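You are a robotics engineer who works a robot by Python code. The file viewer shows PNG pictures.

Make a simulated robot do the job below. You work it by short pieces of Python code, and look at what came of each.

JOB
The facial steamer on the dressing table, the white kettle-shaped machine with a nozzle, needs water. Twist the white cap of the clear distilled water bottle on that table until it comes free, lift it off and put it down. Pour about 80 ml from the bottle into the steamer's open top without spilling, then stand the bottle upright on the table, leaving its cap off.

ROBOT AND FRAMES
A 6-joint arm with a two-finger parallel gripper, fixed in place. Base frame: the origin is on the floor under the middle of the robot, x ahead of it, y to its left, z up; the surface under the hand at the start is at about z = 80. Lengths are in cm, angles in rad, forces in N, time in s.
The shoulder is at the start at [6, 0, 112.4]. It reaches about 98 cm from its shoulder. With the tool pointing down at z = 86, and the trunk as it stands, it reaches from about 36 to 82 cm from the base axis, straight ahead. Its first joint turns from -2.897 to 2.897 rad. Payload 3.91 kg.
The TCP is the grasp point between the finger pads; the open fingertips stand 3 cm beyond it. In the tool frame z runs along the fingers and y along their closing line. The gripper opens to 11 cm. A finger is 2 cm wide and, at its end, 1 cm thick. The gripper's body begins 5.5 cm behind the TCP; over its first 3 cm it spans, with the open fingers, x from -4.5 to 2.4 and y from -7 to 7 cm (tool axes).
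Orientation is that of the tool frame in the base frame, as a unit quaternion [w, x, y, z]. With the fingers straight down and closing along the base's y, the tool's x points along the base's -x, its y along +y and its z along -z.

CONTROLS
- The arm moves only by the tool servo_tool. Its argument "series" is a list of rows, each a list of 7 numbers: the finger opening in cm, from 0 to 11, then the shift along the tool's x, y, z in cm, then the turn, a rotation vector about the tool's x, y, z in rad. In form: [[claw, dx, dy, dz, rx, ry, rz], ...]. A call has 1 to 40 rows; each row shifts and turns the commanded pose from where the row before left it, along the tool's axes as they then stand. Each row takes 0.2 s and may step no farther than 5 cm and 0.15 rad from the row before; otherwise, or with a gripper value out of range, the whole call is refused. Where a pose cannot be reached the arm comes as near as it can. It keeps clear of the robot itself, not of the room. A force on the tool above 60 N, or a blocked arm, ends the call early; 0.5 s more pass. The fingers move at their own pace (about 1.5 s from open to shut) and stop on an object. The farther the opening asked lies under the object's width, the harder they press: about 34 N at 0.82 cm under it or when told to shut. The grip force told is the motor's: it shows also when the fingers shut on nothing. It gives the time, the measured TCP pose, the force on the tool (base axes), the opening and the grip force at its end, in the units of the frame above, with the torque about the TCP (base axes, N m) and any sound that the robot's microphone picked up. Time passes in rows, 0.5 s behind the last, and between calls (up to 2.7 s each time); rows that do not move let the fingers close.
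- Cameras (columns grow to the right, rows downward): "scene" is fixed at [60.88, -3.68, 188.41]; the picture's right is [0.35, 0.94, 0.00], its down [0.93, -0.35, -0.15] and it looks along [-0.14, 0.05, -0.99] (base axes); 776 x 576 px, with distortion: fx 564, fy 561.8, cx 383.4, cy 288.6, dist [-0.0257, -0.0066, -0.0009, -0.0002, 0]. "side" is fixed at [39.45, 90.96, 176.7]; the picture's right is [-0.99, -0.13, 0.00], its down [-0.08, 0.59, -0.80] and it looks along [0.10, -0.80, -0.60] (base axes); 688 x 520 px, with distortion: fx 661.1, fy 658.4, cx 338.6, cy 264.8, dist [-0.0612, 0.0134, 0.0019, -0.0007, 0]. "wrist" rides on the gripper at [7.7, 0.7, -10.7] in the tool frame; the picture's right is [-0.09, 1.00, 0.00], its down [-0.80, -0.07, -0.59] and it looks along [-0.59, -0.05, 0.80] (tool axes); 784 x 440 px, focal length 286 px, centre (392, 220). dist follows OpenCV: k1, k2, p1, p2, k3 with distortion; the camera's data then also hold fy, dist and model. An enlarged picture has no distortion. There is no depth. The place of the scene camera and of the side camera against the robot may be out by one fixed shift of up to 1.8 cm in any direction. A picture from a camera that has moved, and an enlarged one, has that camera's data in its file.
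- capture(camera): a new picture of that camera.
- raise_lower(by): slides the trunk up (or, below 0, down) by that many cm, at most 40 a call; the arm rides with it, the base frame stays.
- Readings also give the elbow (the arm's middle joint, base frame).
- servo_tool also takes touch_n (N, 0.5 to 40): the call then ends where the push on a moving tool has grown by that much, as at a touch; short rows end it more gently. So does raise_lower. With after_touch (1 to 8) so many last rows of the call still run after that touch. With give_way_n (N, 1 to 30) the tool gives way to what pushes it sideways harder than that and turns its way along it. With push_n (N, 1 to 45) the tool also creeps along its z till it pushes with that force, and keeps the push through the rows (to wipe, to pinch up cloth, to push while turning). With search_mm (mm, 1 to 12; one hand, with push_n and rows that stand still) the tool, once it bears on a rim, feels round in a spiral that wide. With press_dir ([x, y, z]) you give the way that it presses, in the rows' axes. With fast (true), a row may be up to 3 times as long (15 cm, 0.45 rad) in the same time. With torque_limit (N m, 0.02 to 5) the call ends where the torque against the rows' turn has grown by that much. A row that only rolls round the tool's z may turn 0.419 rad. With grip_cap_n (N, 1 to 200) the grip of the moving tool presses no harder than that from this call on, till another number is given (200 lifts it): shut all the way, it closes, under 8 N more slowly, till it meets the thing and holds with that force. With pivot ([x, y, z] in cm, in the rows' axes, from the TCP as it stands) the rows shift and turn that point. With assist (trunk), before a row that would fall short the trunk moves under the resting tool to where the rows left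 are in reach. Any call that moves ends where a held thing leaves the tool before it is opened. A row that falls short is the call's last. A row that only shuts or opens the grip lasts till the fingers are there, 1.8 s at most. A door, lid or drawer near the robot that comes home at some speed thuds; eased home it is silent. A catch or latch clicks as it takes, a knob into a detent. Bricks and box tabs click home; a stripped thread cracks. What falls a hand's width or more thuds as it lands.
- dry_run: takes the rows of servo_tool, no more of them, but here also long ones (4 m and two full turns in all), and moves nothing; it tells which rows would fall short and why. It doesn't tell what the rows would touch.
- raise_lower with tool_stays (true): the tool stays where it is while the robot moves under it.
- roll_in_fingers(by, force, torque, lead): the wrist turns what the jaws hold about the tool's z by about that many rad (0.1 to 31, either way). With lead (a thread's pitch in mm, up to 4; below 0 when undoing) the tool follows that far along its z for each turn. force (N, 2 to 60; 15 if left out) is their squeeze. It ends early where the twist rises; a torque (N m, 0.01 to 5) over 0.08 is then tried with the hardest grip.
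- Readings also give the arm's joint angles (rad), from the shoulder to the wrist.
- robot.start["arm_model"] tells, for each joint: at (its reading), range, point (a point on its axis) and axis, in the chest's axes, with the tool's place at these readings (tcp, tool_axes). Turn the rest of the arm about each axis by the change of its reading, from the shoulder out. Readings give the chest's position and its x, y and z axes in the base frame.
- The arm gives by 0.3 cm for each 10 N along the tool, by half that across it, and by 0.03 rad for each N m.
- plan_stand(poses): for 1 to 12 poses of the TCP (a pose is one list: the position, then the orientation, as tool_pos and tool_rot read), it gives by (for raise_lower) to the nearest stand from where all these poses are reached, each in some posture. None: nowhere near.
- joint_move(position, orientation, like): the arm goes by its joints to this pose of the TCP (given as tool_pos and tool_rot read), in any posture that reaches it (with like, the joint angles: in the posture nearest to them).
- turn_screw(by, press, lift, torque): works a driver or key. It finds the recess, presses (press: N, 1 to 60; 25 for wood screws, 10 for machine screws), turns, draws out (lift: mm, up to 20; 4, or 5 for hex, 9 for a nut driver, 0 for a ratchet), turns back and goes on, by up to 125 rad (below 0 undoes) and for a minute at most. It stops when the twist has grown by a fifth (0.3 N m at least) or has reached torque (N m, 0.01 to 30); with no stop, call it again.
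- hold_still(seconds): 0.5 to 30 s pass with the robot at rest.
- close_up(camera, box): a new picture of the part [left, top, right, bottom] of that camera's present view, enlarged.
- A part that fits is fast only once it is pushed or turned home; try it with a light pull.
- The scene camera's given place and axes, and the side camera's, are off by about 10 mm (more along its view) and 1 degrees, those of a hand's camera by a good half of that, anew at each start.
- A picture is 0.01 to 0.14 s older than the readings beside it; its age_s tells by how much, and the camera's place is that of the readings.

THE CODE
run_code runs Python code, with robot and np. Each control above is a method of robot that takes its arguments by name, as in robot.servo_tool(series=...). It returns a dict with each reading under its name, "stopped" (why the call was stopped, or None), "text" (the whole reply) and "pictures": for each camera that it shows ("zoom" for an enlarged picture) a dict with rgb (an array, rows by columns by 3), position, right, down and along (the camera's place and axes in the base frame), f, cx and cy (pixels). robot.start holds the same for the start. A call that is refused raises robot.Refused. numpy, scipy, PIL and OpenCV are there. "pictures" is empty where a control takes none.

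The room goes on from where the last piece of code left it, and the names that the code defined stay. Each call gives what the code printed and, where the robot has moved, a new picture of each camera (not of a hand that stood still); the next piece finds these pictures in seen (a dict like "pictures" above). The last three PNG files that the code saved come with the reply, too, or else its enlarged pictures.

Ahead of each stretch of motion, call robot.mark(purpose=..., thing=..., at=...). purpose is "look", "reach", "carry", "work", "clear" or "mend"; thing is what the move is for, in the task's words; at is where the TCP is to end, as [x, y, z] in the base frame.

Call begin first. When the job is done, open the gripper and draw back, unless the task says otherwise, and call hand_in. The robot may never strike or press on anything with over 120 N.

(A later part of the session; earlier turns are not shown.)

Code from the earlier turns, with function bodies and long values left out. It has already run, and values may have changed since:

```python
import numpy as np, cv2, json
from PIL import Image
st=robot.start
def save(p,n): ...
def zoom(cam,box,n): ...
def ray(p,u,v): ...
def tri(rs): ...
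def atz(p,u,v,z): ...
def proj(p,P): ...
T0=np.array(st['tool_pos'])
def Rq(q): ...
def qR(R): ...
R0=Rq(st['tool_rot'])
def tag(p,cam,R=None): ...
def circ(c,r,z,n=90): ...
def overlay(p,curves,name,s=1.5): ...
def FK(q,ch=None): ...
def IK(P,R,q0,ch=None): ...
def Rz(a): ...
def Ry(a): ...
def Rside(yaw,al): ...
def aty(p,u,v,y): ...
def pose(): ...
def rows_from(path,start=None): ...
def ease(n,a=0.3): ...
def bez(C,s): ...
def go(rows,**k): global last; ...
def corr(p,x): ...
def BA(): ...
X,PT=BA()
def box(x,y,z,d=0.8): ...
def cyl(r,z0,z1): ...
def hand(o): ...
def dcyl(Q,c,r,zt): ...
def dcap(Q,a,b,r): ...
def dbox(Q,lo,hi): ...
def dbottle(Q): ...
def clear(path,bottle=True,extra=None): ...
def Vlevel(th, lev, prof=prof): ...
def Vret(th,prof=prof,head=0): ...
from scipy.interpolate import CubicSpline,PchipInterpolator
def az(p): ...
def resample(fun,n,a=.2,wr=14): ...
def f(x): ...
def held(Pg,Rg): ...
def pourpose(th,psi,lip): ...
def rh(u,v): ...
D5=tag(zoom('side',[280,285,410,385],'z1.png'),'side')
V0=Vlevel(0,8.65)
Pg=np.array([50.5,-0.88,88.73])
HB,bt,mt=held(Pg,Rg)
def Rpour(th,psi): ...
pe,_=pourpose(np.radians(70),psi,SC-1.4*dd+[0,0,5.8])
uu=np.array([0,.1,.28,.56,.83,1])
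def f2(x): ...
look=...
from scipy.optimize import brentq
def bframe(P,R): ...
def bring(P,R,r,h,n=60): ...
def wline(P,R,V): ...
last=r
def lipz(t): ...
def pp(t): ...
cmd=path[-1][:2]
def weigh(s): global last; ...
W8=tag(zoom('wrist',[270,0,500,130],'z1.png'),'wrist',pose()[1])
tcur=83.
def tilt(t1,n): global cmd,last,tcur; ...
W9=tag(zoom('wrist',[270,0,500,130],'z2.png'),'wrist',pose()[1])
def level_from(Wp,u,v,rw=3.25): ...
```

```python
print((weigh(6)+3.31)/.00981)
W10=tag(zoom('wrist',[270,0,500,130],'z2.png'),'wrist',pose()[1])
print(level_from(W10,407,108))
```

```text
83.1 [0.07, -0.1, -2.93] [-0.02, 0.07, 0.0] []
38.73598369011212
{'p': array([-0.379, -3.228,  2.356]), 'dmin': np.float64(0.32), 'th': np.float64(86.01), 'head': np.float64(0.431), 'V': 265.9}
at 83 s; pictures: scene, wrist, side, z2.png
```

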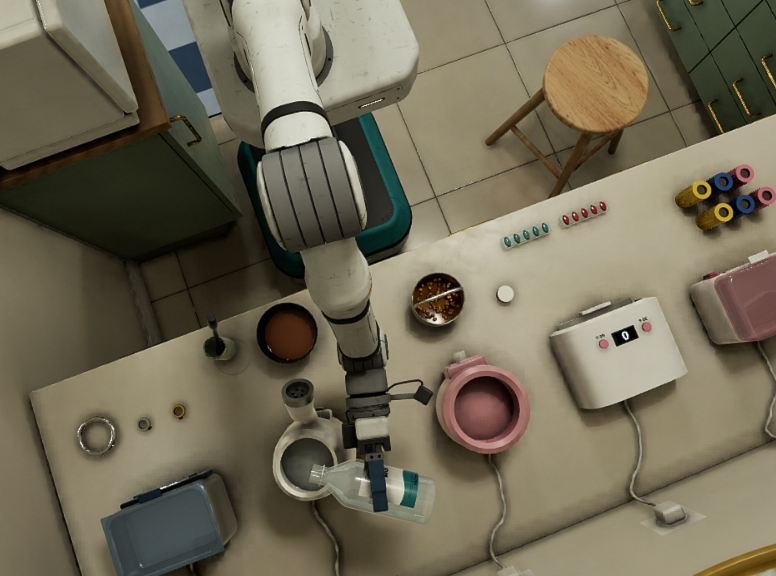

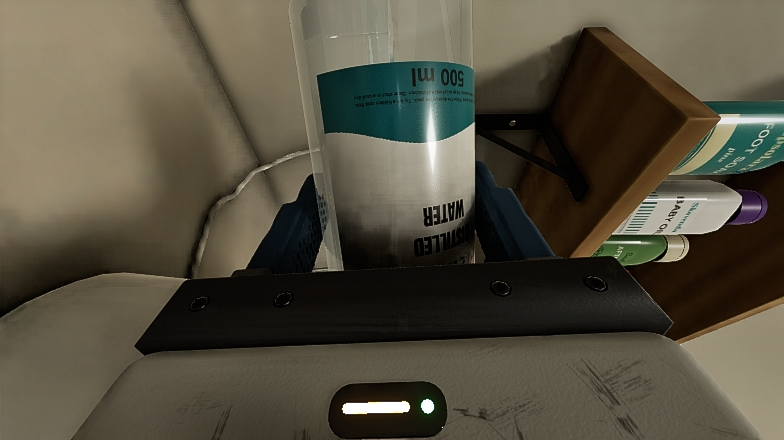

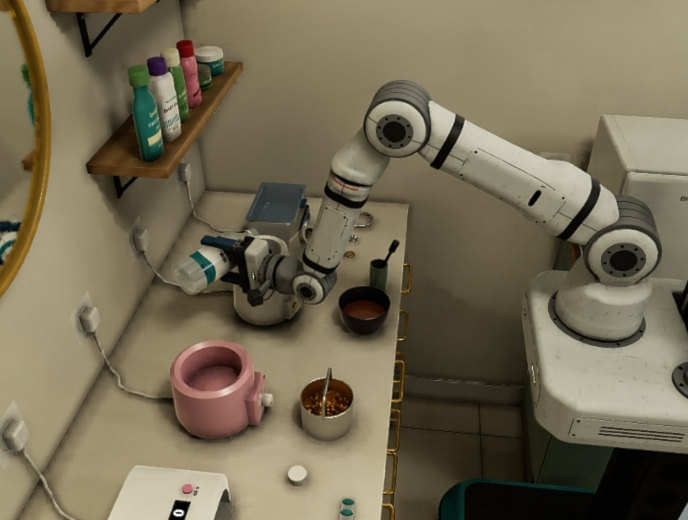

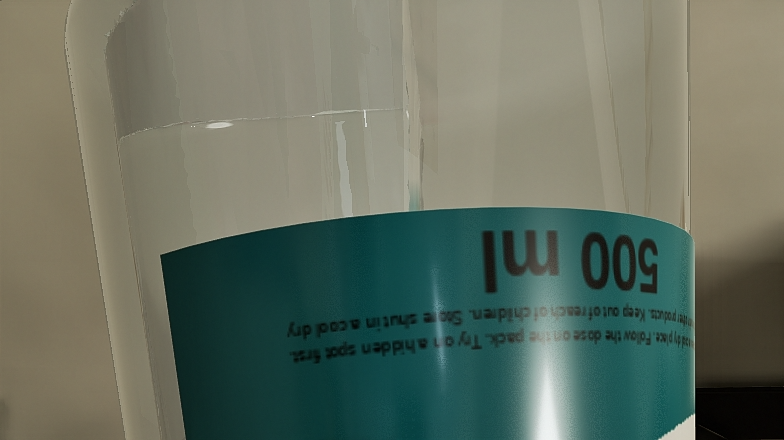

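```python
tilt(88.0,6)
S8=tag(zoom('scene',[262,420,392,516],'z0.png'),'scene')
print((weigh(4)+3.31)/.00981)
W11=tag(zoom('wrist',[270,0,500,130],'z2.png'),'wrist',pose()[1])
for u in (330,340,350,360): print(u,level_from(W11,u,112))
```

```text
tilt 87.96071720755985 None 84.4
89.2 [-0.02, 0.05, -2.76] [-0.01, 0.03, -0.01] []
56.065239551478115
330 {'p': array([ 0.331, -3.233,  2.323]), 'dmin': np.float64(0.61), 'th': np.float64(87.96), 'head': np.float64(0.283), 'V': 211.3}
340 {'p': array([ 0.24 , -3.241,  2.334]), 'dmin': np.float64(0.49), 'th': np.float64(87.96), 'head': np.float64(0.374), 'V': 221.0}
350 {'p': array([ 0.149, -3.247,  2.344]), 'dmin': np.float64(0.37), 'th': np.float64(87.96), 'head': np.float64(0.465), 'V': 230.8}
360 {'p': array([ 0.059, -3.249,  2.354]), 'dmin': np.float64(0.26), 'th': np.float64(87.96), 'head': np.float64(0.555), 'V': 240.5}
at 90 s; pictures: scene, wrist, side, z0.png, z2.png
```

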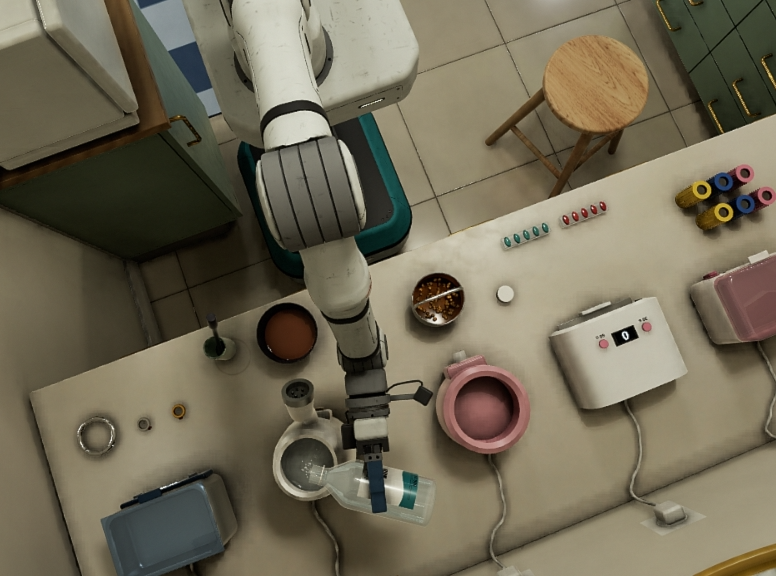

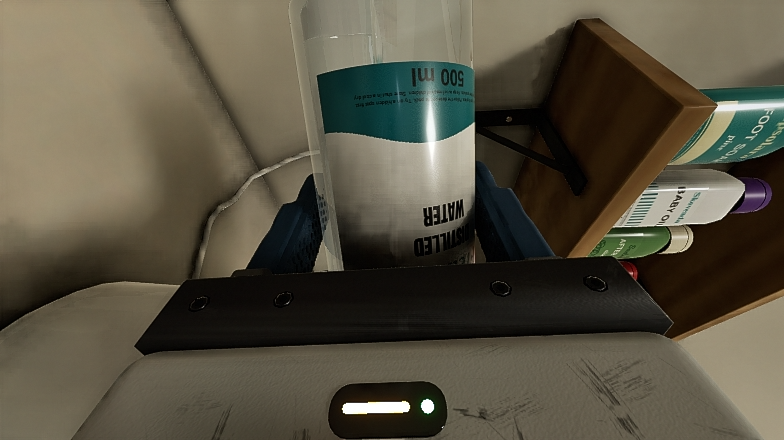

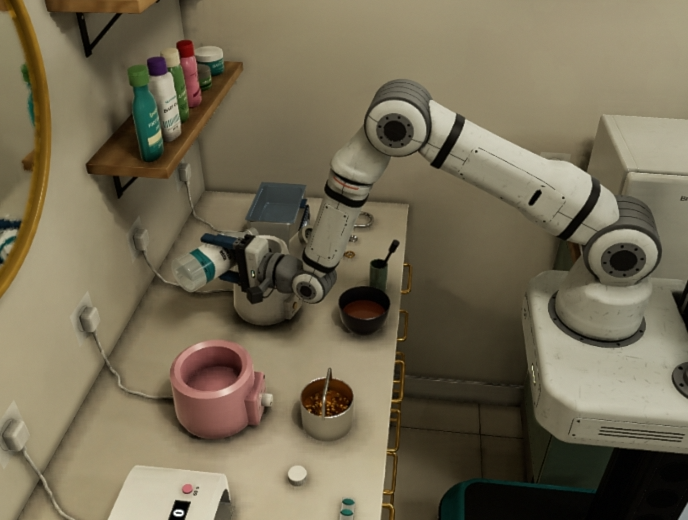

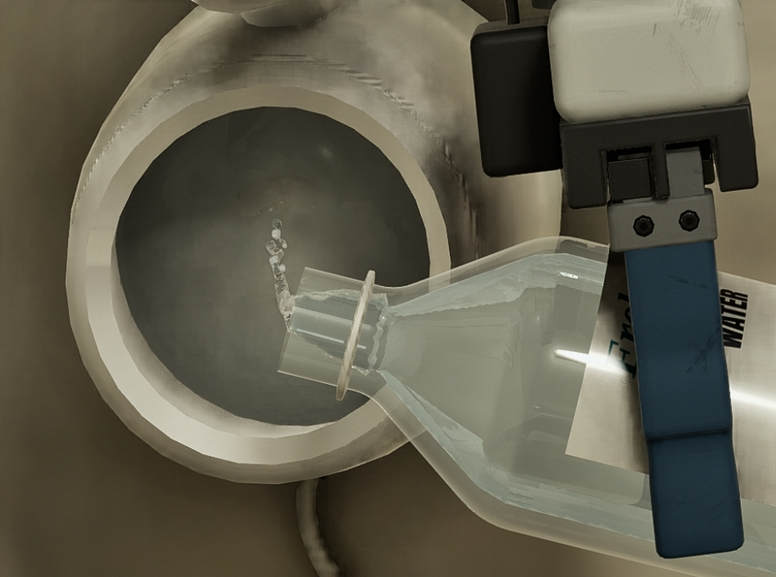

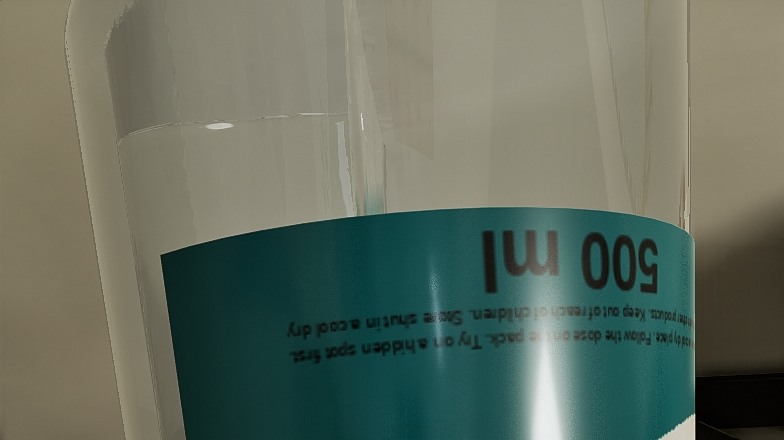

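```python
print((weigh(8)+3.31)/.00981)
W12=tag(zoom('wrist',[270,0,500,130],'z2.png'),'wrist',pose()[1])
S8=tag(zoom('scene',[262,420,392,516],'z0.png'),'scene')
```

```text
101.3 [-0.03, 0.03, -2.56] [-0.04, 0.04, 0.01] []
76.45259938837921
at 101 s; pictures: scene, wrist, side, z2.png, z0.png
```

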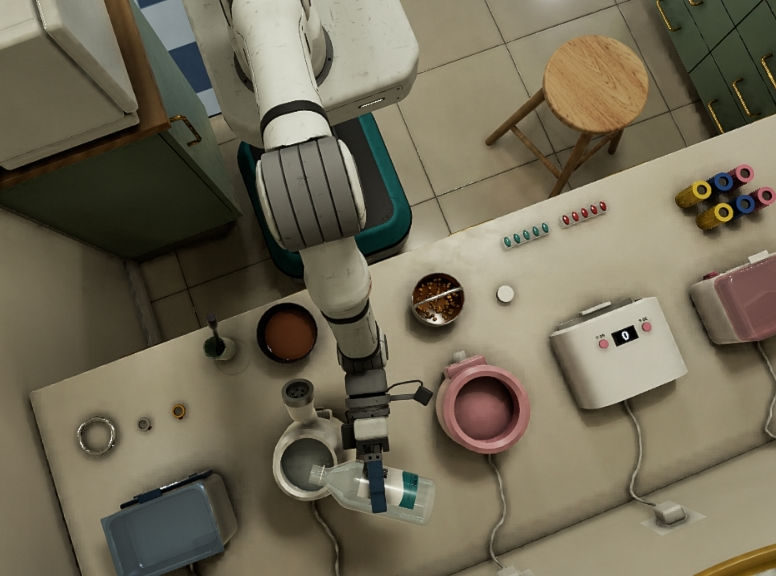

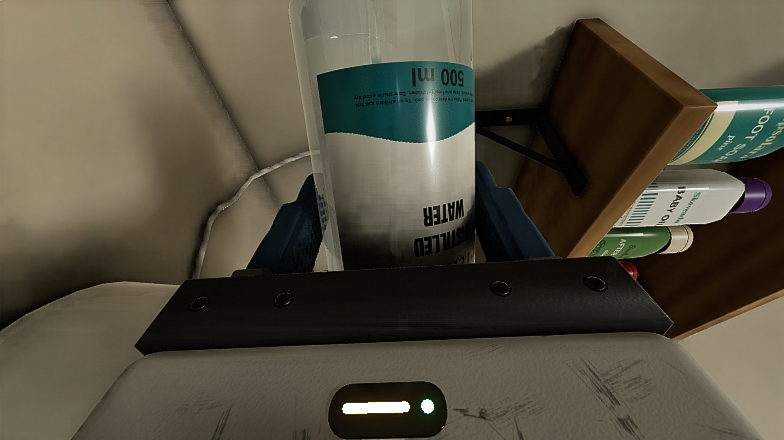

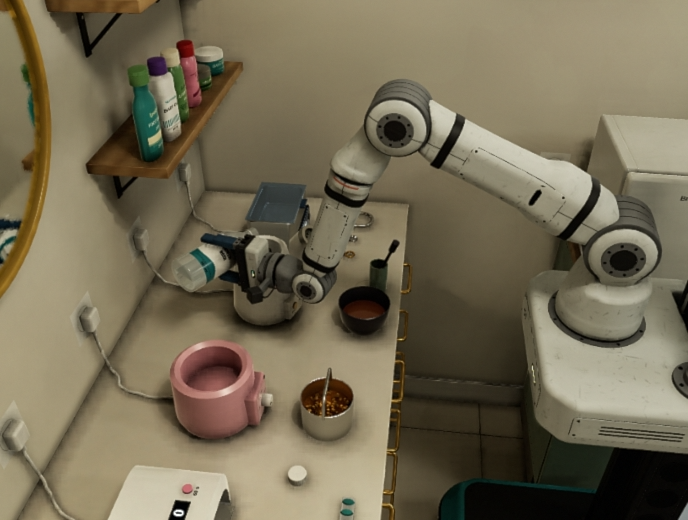

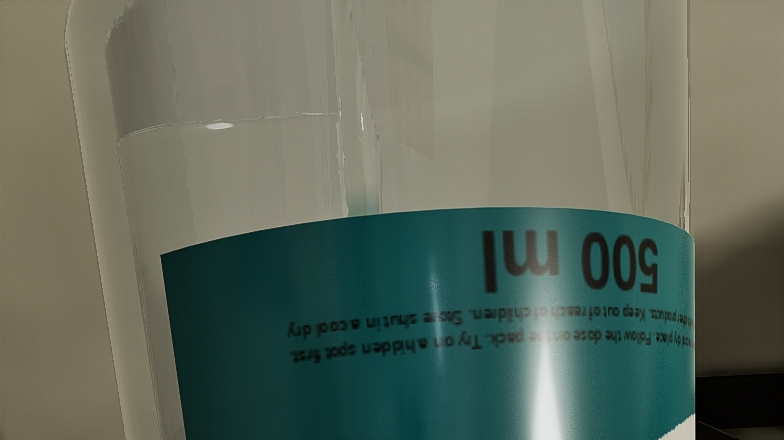

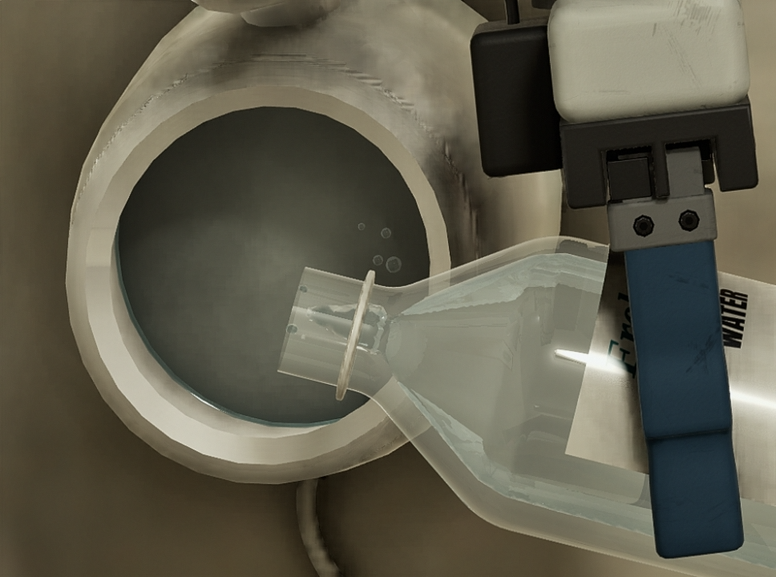

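```python
S70,D70=None,None
robot.mark(purpose='work',thing='water from the bottle into the facial steamer',at=[float(a) for a in pp(70)[0]])
tilt(70.0,11);look()
P,R=pose()
W13=tag(zoom('wrist',[270,0,500,130],'z2.png'),'wrist',R)
cv=[wline(P,R,V0-60),wline(P,R,V0-80),wline(P,R,V0-100)]
off=np.array([-.22,.15,.1])
overlay(S7,[c+off for c in cv],'z0.png',2);overlay(D7,cv,'z1.png',2);overlay(W13,cv,'z2.png',1.5)
```

```text
tilt 70.38124238010992 None 103.8
tilt 70.38124238010992 mouth [ 71.335 -18.361 103.392]
at 104 s; pictures: scene, wrist, side, z0.png, z1.png, z2.png
```

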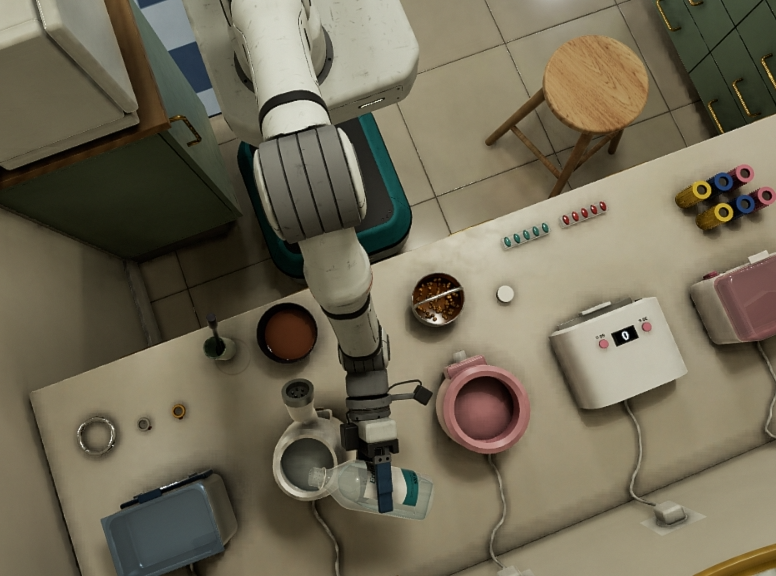

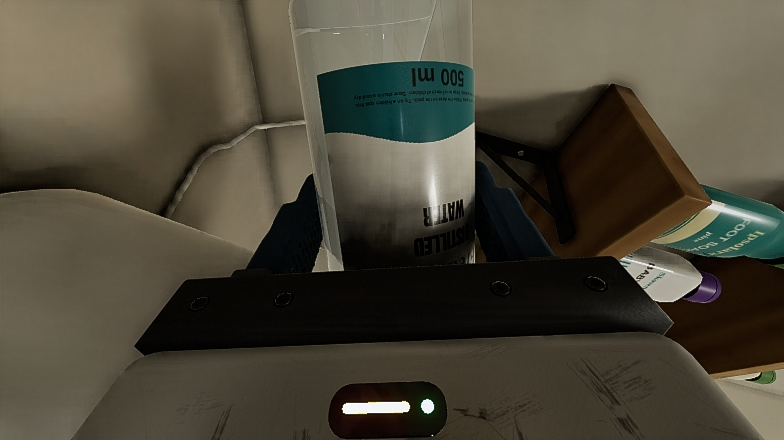

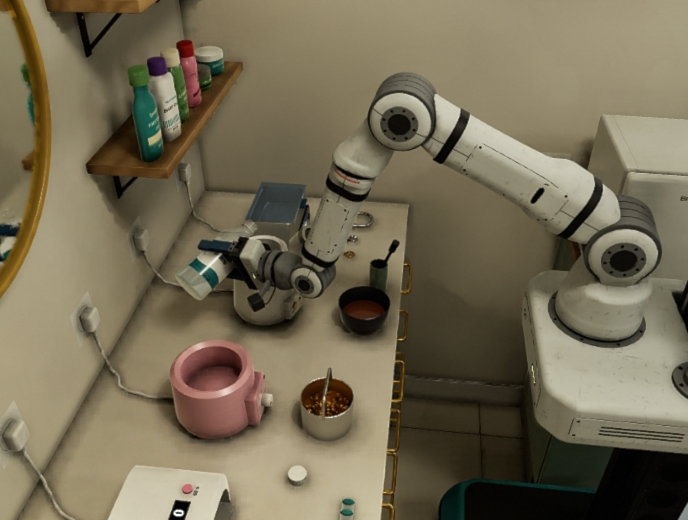

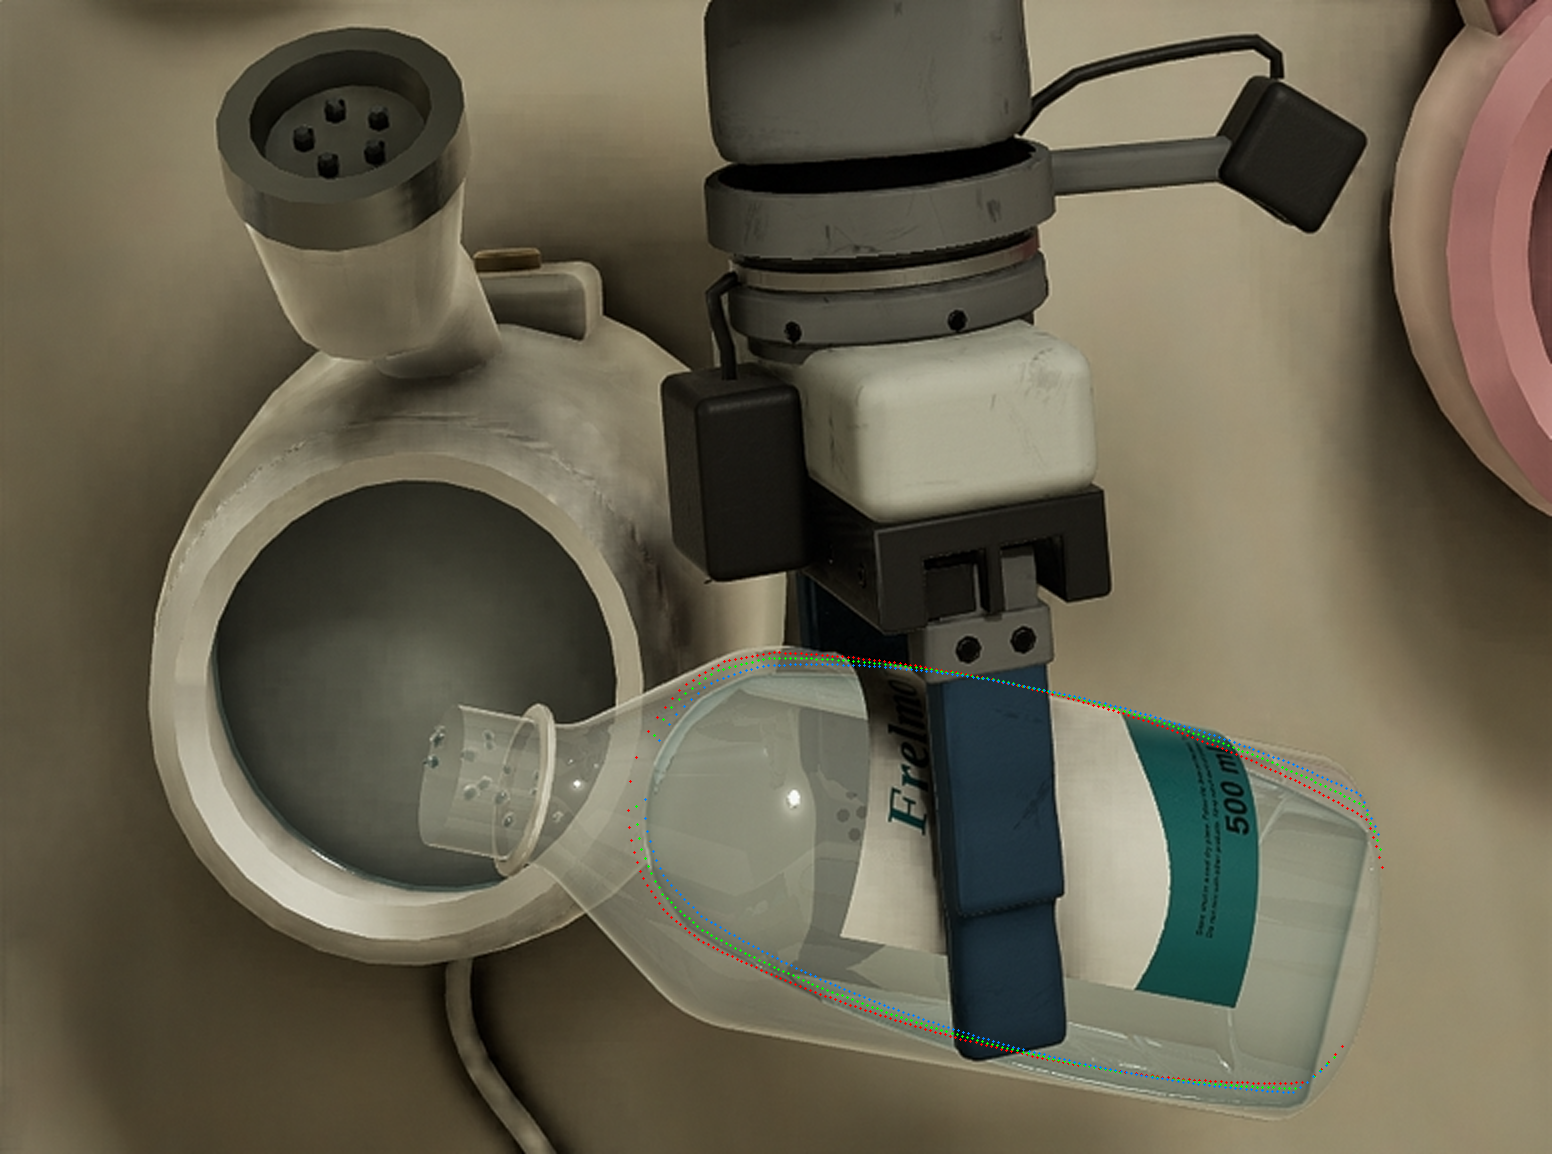

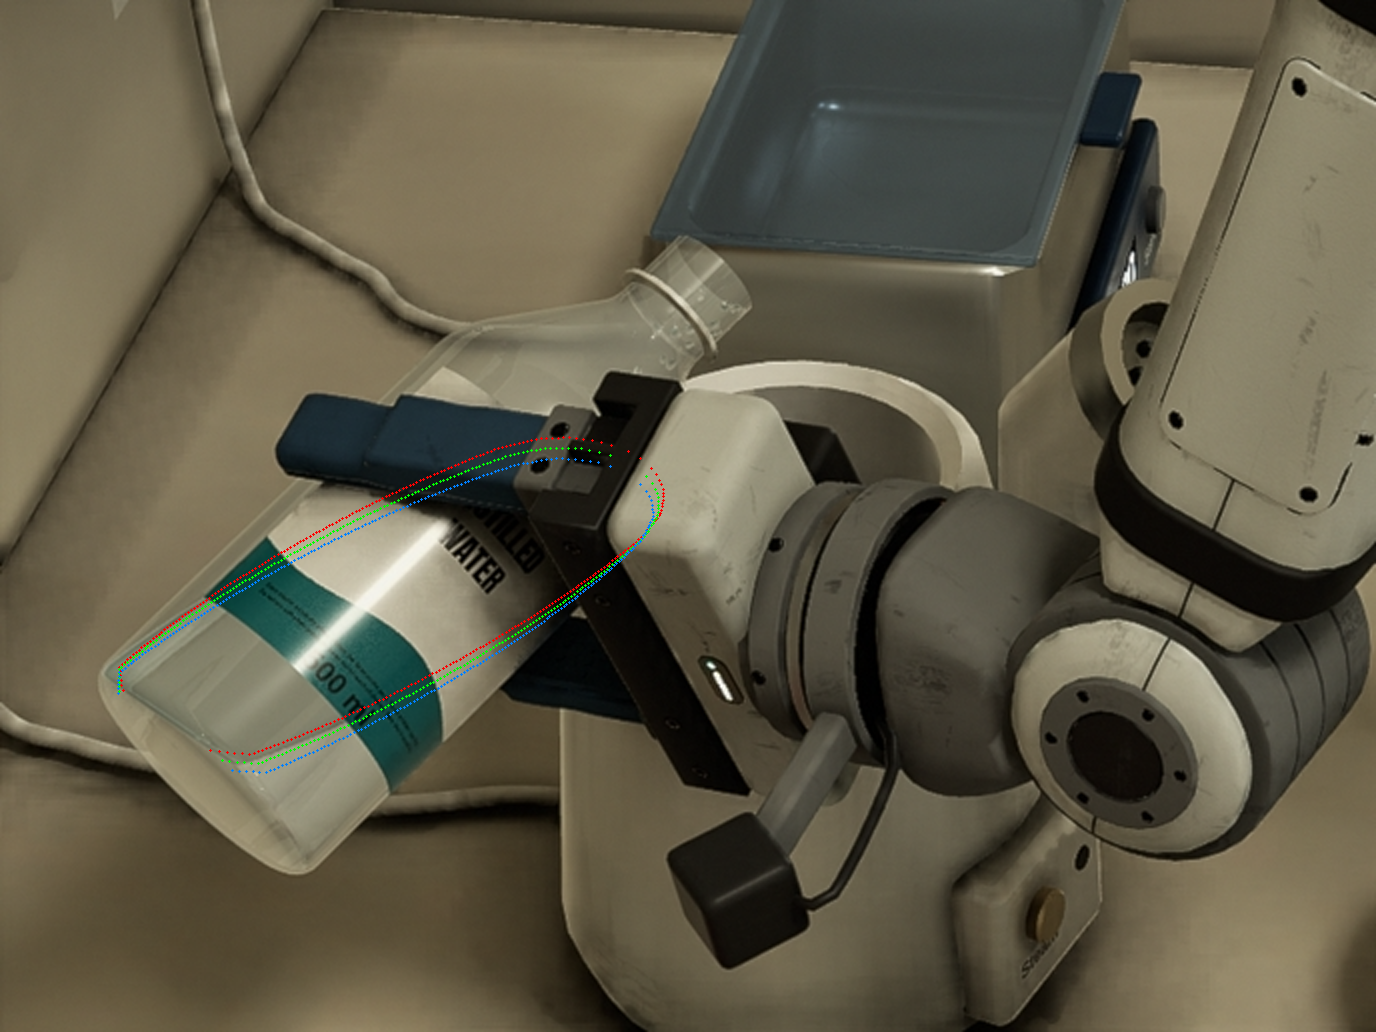

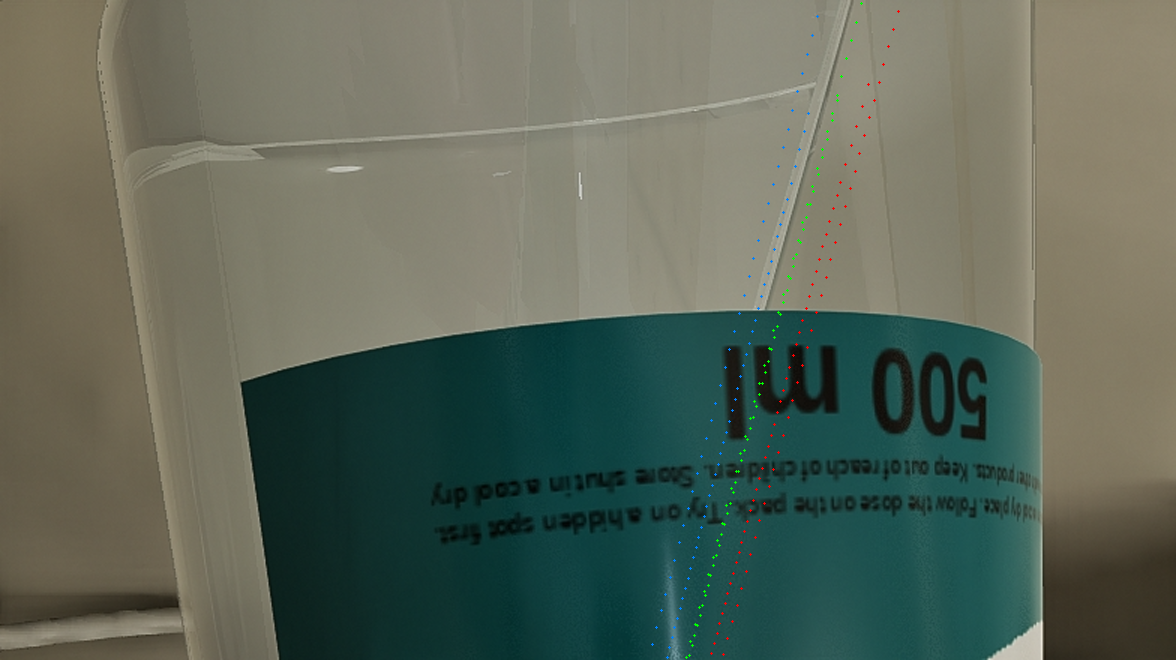

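```python
Pe=np.array([53.3,-1.5,Pg[2]+1.0]);ye=np.degrees(az(Pe))
K=np.array([[*Pe,0,ye],[53.7,-1.55,93.8,0,ye],[58.5,-2.3,98.6,3,-10],[67.5,-4.5,100.8,25,-25],[74,-7.5,100.7,52,-33],[*pe,70,-35]])
sp2=PchipInterpolator(uu,K)
path=resample(lambda x:f2(1-x),32,.3)
print(clear(path,False,HB))
rows=rows_from(path,cmd)
for r in rows:r[0]=0
d=robot.dry_run(series=rows)['text'];print(d)
if 'every row' in d:
    robot.mark(purpose='carry',thing='clear distilled water bottle',at=[53.3,-1.5,88.7])
    go(rows);cmd=path[-1][:2]
    print('tilt',np.degrees(np.arccos((pose()[1]@bt)[2])))
    if not last['stopped']:
        dv=cmd[1].T@np.array([0,0,-.17])
        go([[0,*map(float,dv),0,0,0]]*11,touch_n=3.5)
    D9=tag(zoom('side',[265,285,395,385],'z1.png'),'side')
```

```text
{('fing', 'steamer'): (2.67, 0), ('body', 'steamer'): (1.94, 0), ('body', 'nozzle'): (2.67, 0), ('held', 'steamer'): (1.86, 0), ('held', 'pink'): (3.44, 13), ('cam', 'pot'): (3.94, 17), ('fing', 'pot'): (2.49, 29), ('held', 'table'): (0.8, 31), ('cam', 'table'): (2.57, 31), ('body', 'pot'): (3.88, 31)}
every row is in reach
clock: 110.5
tool_pos: [53.3, -1.56, 89.86]
tool_rot: [0.572, 0.015, 0.82, -0.008]
wrist_force: [-0.5, 0.0, -3.1]
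torque: [0.0, 0.02, -0.01]
opening: 7.1
gripper_force: 20.3
joint angles: [0.033, 1.101, 0.0, 2.396, 0.0, -1.576, 0.005]
elbow: [43.19, -1.1, 132.88]
joints allow a turn about the tool's z of: [2.967, -2.967]
trunk travel left (down, up): [-60.6, 0.4]
chest position: [0.12, 0.08, 118.11]
chest axes: [[1.0, 0.0, -0.0003], [0.0, 1.0, 0.0001], [0.0003, -0.0001, 1.0]]
tilt 0.13983488981147044
clock: 112.8
tool_pos: [53.38, -1.5, 88.7]
tool_rot: [0.572, 0.015, 0.82, -0.008]
wrist_force: [0.5, 0.1, -3.0]
torque: [0.0, 0.04, 0.01]
opening: 7.1
gripper_force: 20.2
joint angles: [0.033, 1.133, 0.0, 2.375, 0.0, -1.585, 0.005]
elbow: [43.95, -1.11, 131.66]
joints allow a turn about the tool's z of: [2.967, -2.967]
trunk travel left (down, up): [-60.6, 0.4]
chest position: [0.11, 0.09, 118.1]
chest axes: [[1.0, 0.0, -0.0003], [0.0, 1.0, 0.0], [0.0003, 0.0, 1.0]]
stopped in row 9: the force on the tool changed by as much as was asked; the commanded pose now lies on the row's line, as far along as the tool got
at 113 s; pictures: scene, wrist, side, z1.png
```

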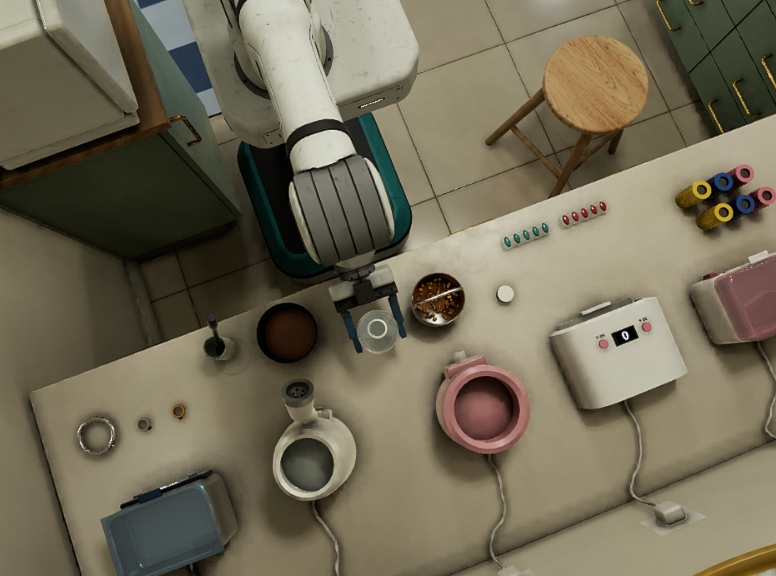

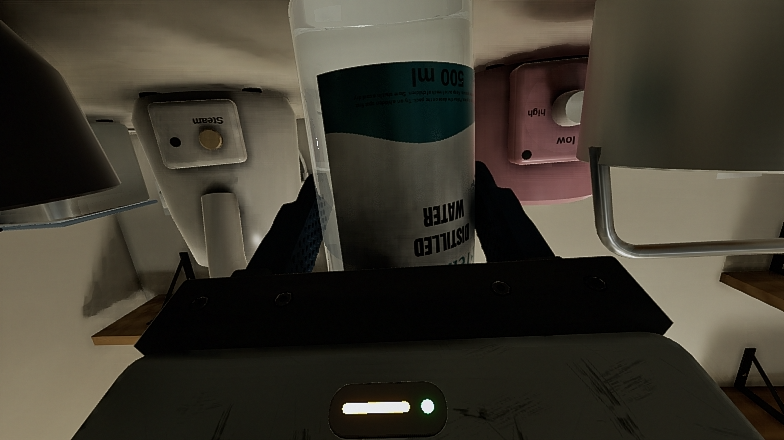

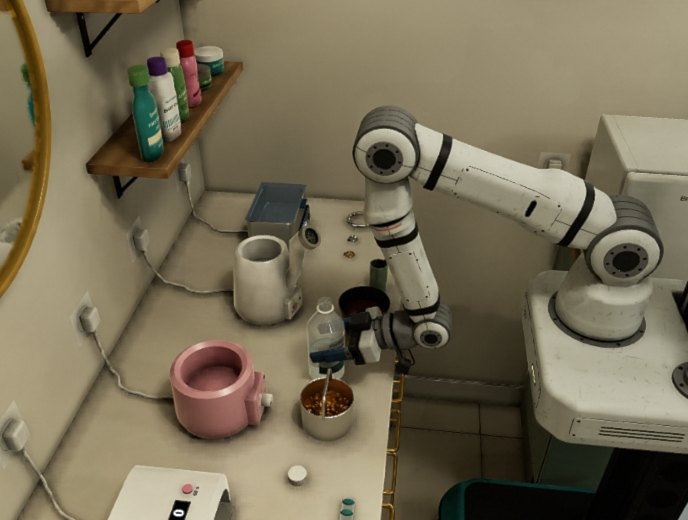

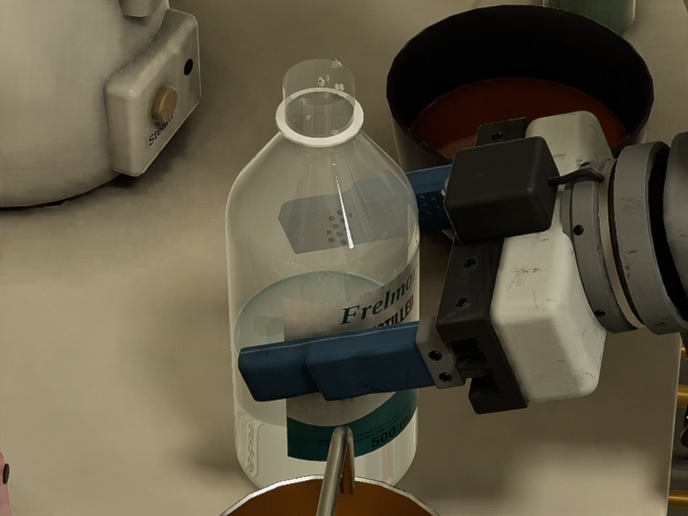

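```python
def lvl(Dp,ru,rv,top):
    d=corr(Dp,X);c=atz(d,ru,rv,97.1)
    return c,brentq(lambda z:proj(d,circ(c,3.41,z,400))[:,1].min()-top,82,92)
for Dp,n in((D5,'z0.png'),(D9,'z1.png')):
    Image.fromarray(cv2.resize(Dp['rgb'][60:320,200:440],None,fx=4,fy=4,interpolation=cv2.INTER_CUBIC)).save(n)
a=lvl(D5,318,136,245);b=lvl(D9,320,116,271);print(a,b,(a[1]-b[1])*np.pi*3.41**2)
```

```text
(array([51.204, -0.728, 97.1  ]), 88.57390638869377) (array([54.068, -1.503, 97.1  ]), 86.1542980159304) 88.39011711714338
at 113 s; pictures: z0.png, z1.png
```

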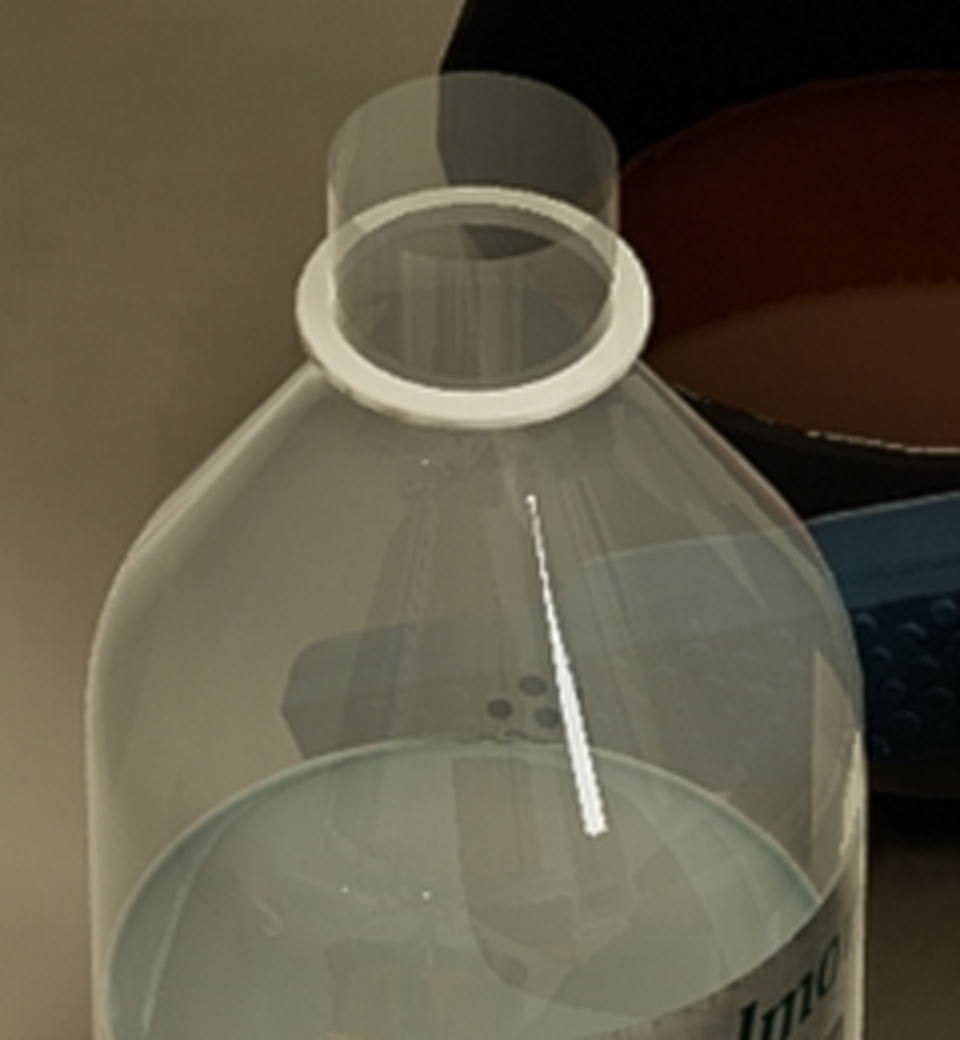

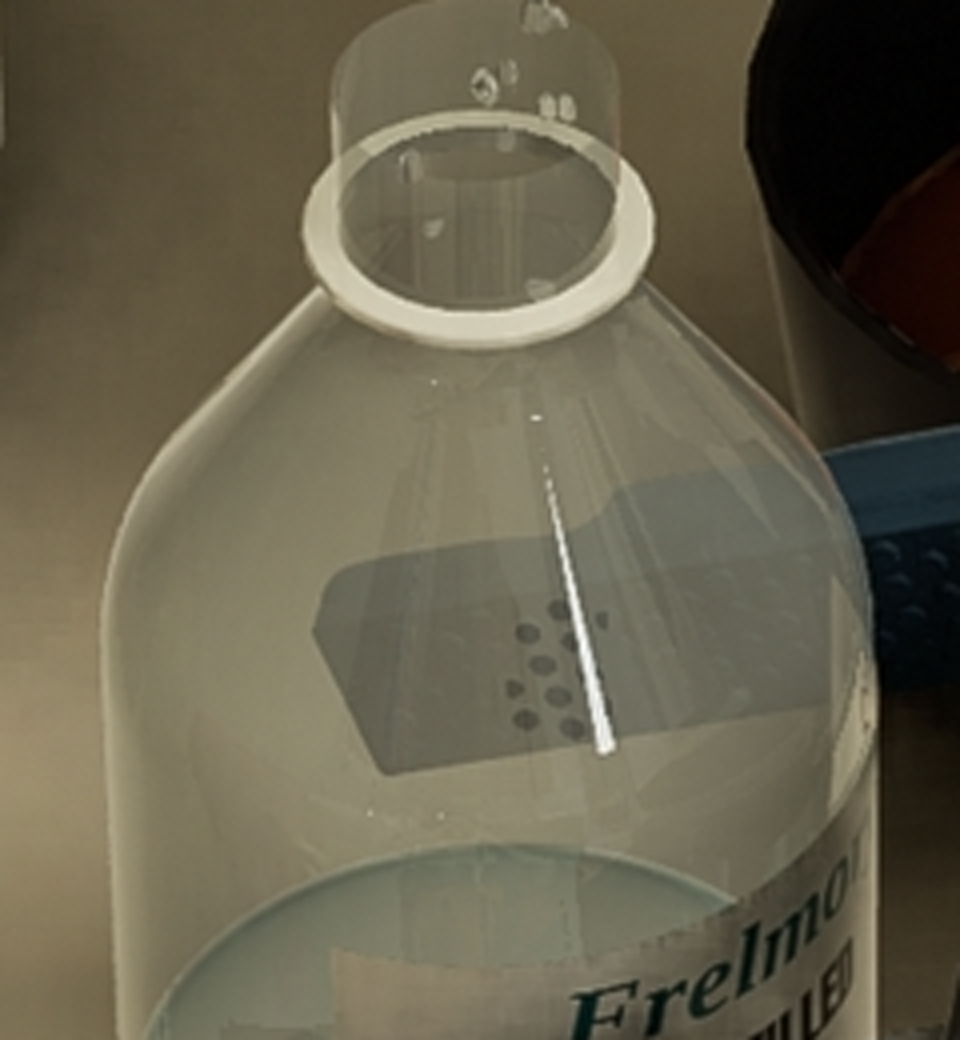

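```python
P,R=pose();cb=np.array([54.07,-1.5]);Ps=np.array([53.33,-1.52,88.56])
K=np.array([[*Ps,20],[51.6,-1.47,93,24],[50.6,-1.44,100,41],[49,-1.39,106,50],[46.5,-1.3,112,57]])
u3=np.r_[0,np.cumsum(np.linalg.norm(np.diff(K[:,:3],axis=0),axis=1))];u3/=u3[-1];sp3=PchipInterpolator(u3,K)
def f3(x):
    k=sp3(x);return k[:3],Rside(az(k),np.radians(k[3])),9.6
path=resample(f3,18,.3);print(clear(path))
q=np.array(last['joint angles']);Q=[]
for p,r,o in path: q=IK(p,r,q);Q.append(q)
print(np.array(Q)[:,[3,5]].T)
dv=cmd[1].T@np.array([0,0,-.15])
rows=[[0,*map(float,dv),0,0,0]]+rows_from(path,(Ps,cmd[1]))
print(robot.dry_run(series=rows)['text'])
```

```text
{('fing', 'pot'): (1.27, 2), ('fing', 'bottle'): (1.2, 1), ('body', 'pot'): (3.61, 0), ('body', 'bottle'): (1.37, 0), ('cam', 'table'): (1.64, 0)}
[[ 2.38   2.402  2.436  2.476  2.514  2.541  2.556  2.56   2.559  2.558  2.554  2.548  2.539  2.529  2.52   2.513  2.509  2.507]
 [-1.591 -1.585 -1.564 -1.517 -1.436 -1.301 -1.139 -0.969 -0.813 -0.678 -0.551 -0.43  -0.313 -0.204 -0.113 -0.045 -0.003  0.011]]
every row is in reach
at 113 s; pictures: scene, wrist, side
```

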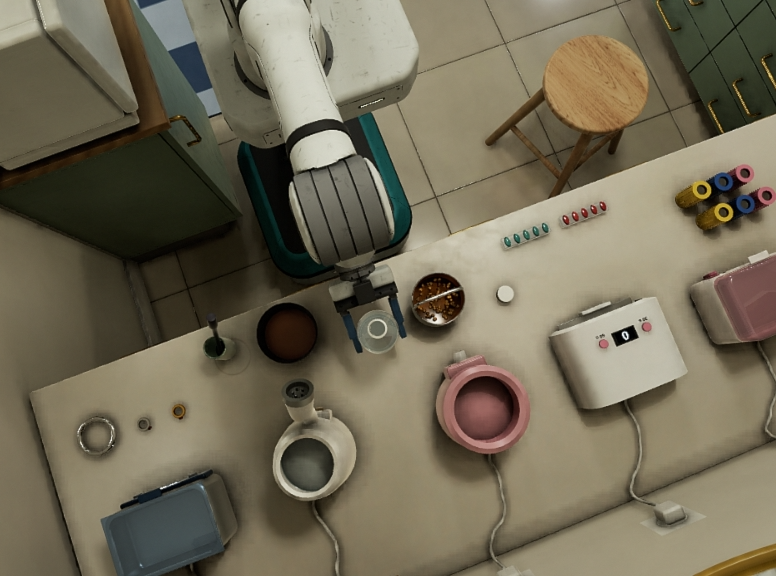

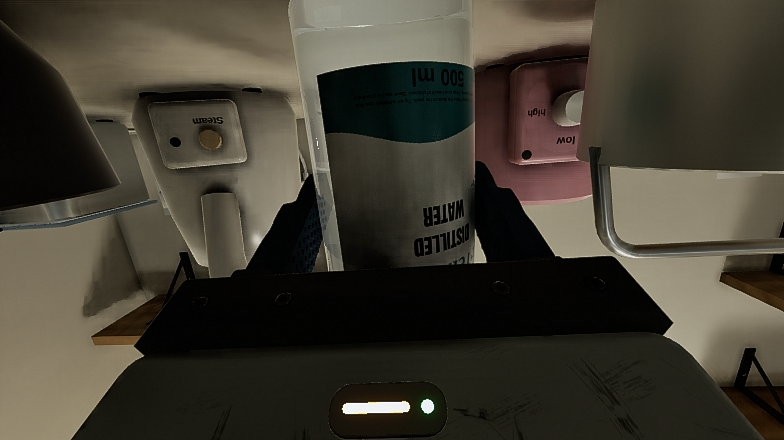

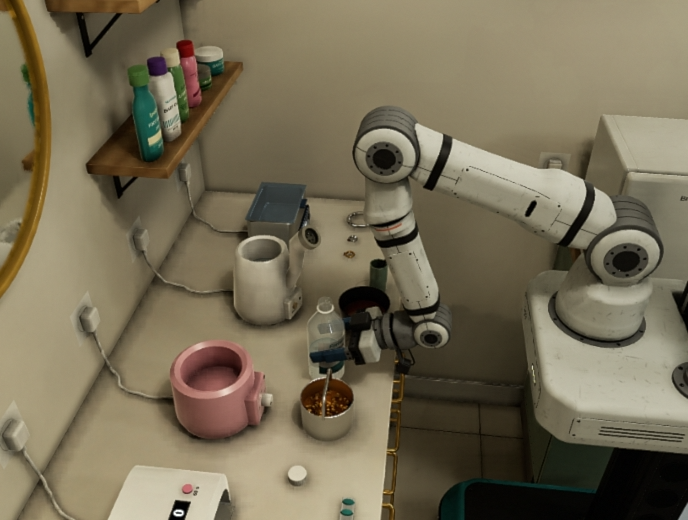

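```python
K=np.array([[*Ps,20],[52.2,-1.49,93,24],[51.6,-1.47,100,40],[50.4,-1.43,106,47.5],[48.5,-1.37,112,51]])
u3=np.r_[0,np.cumsum(np.linalg.norm(np.diff(K[:,:3],axis=0),axis=1))];u3/=u3[-1];sp3=PchipInterpolator(u3,K)
path=resample(f3,18,.3);c=clear(path);print(c)
assert min(v[0] for v in c.values())>.9
go([[0,*map(float,dv),0,0,0]])
if last['wrist_force'][2]>-1.5:
    robot.mark(purpose='clear',thing='clear distilled water bottle',at=[48.5,-1.4,112])
    go([[9.6,0,0,0,0,0,0]]+rows_from(path,(Ps,cmd[1])))
    e1=zoom('scene',[250,260,540,510],'z0.png');e2=zoom('side',[210,220,420,490],'z1.png');e3=zoom('scene',[235,372,405,508],'z2.png')
```

```text
{('fing', 'pot'): (1.27, 1), ('fing', 'bottle'): (1.2, 5), ('body', 'pot'): (3.6, 0), ('body', 'bottle'): (1.33, 0), ('cam', 'table'): (1.64, 0)}
clock: 113.0
tool_pos: [53.4, -1.5, 88.69]
tool_rot: [0.573, 0.015, 0.819, -0.008]
wrist_force: [0.4, 0.5, 0.4]
torque: [-0.03, 0.0, -0.02]
opening: 7.1
gripper_force: 19.8
joint angles: [0.033, 1.133, 0.0, 2.374, 0.0, -1.587, 0.005]
elbow: [43.95, -1.11, 131.66]
joints allow a turn about the tool's z of: [2.967, -2.967]
trunk travel left (down, up): [-60.6, 0.4]
chest position: [0.1, 0.1, 118.11]
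chest axes: [[1.0, 0.0, -0.0002], [0.0, 1.0, 0.0], [0.0002, 0.0, 1.0]]
clock: 118.0
tool_pos: [48.31, -1.5, 112.14]
tool_rot: [0.336, 0.018, 0.942, -0.004]
wrist_force: [-0.6, -1.0, 0.4]
torque: [0.0, -0.02, -0.01]
opening: 9.64
gripper_force: 0.1
joint angles: [0.038, 0.086, 0.0, 2.515, -0.045, -0.141, 0.045]
elbow: [13.03, -0.13, 157.72]
joints allow a turn about the tool's z of: [2.967, -3.142]
trunk travel left (down, up): [-60.6, 0.4]
chest position: [0.09, 0.09, 118.11]
chest axes: [[1.0, 0.0, -0.0001], [0.0, 1.0, 0.0], [0.0001, 0.0, 1.0]]
at 118 s; pictures: scene, wrist, side, z0.png, z1.png, z2.png
```

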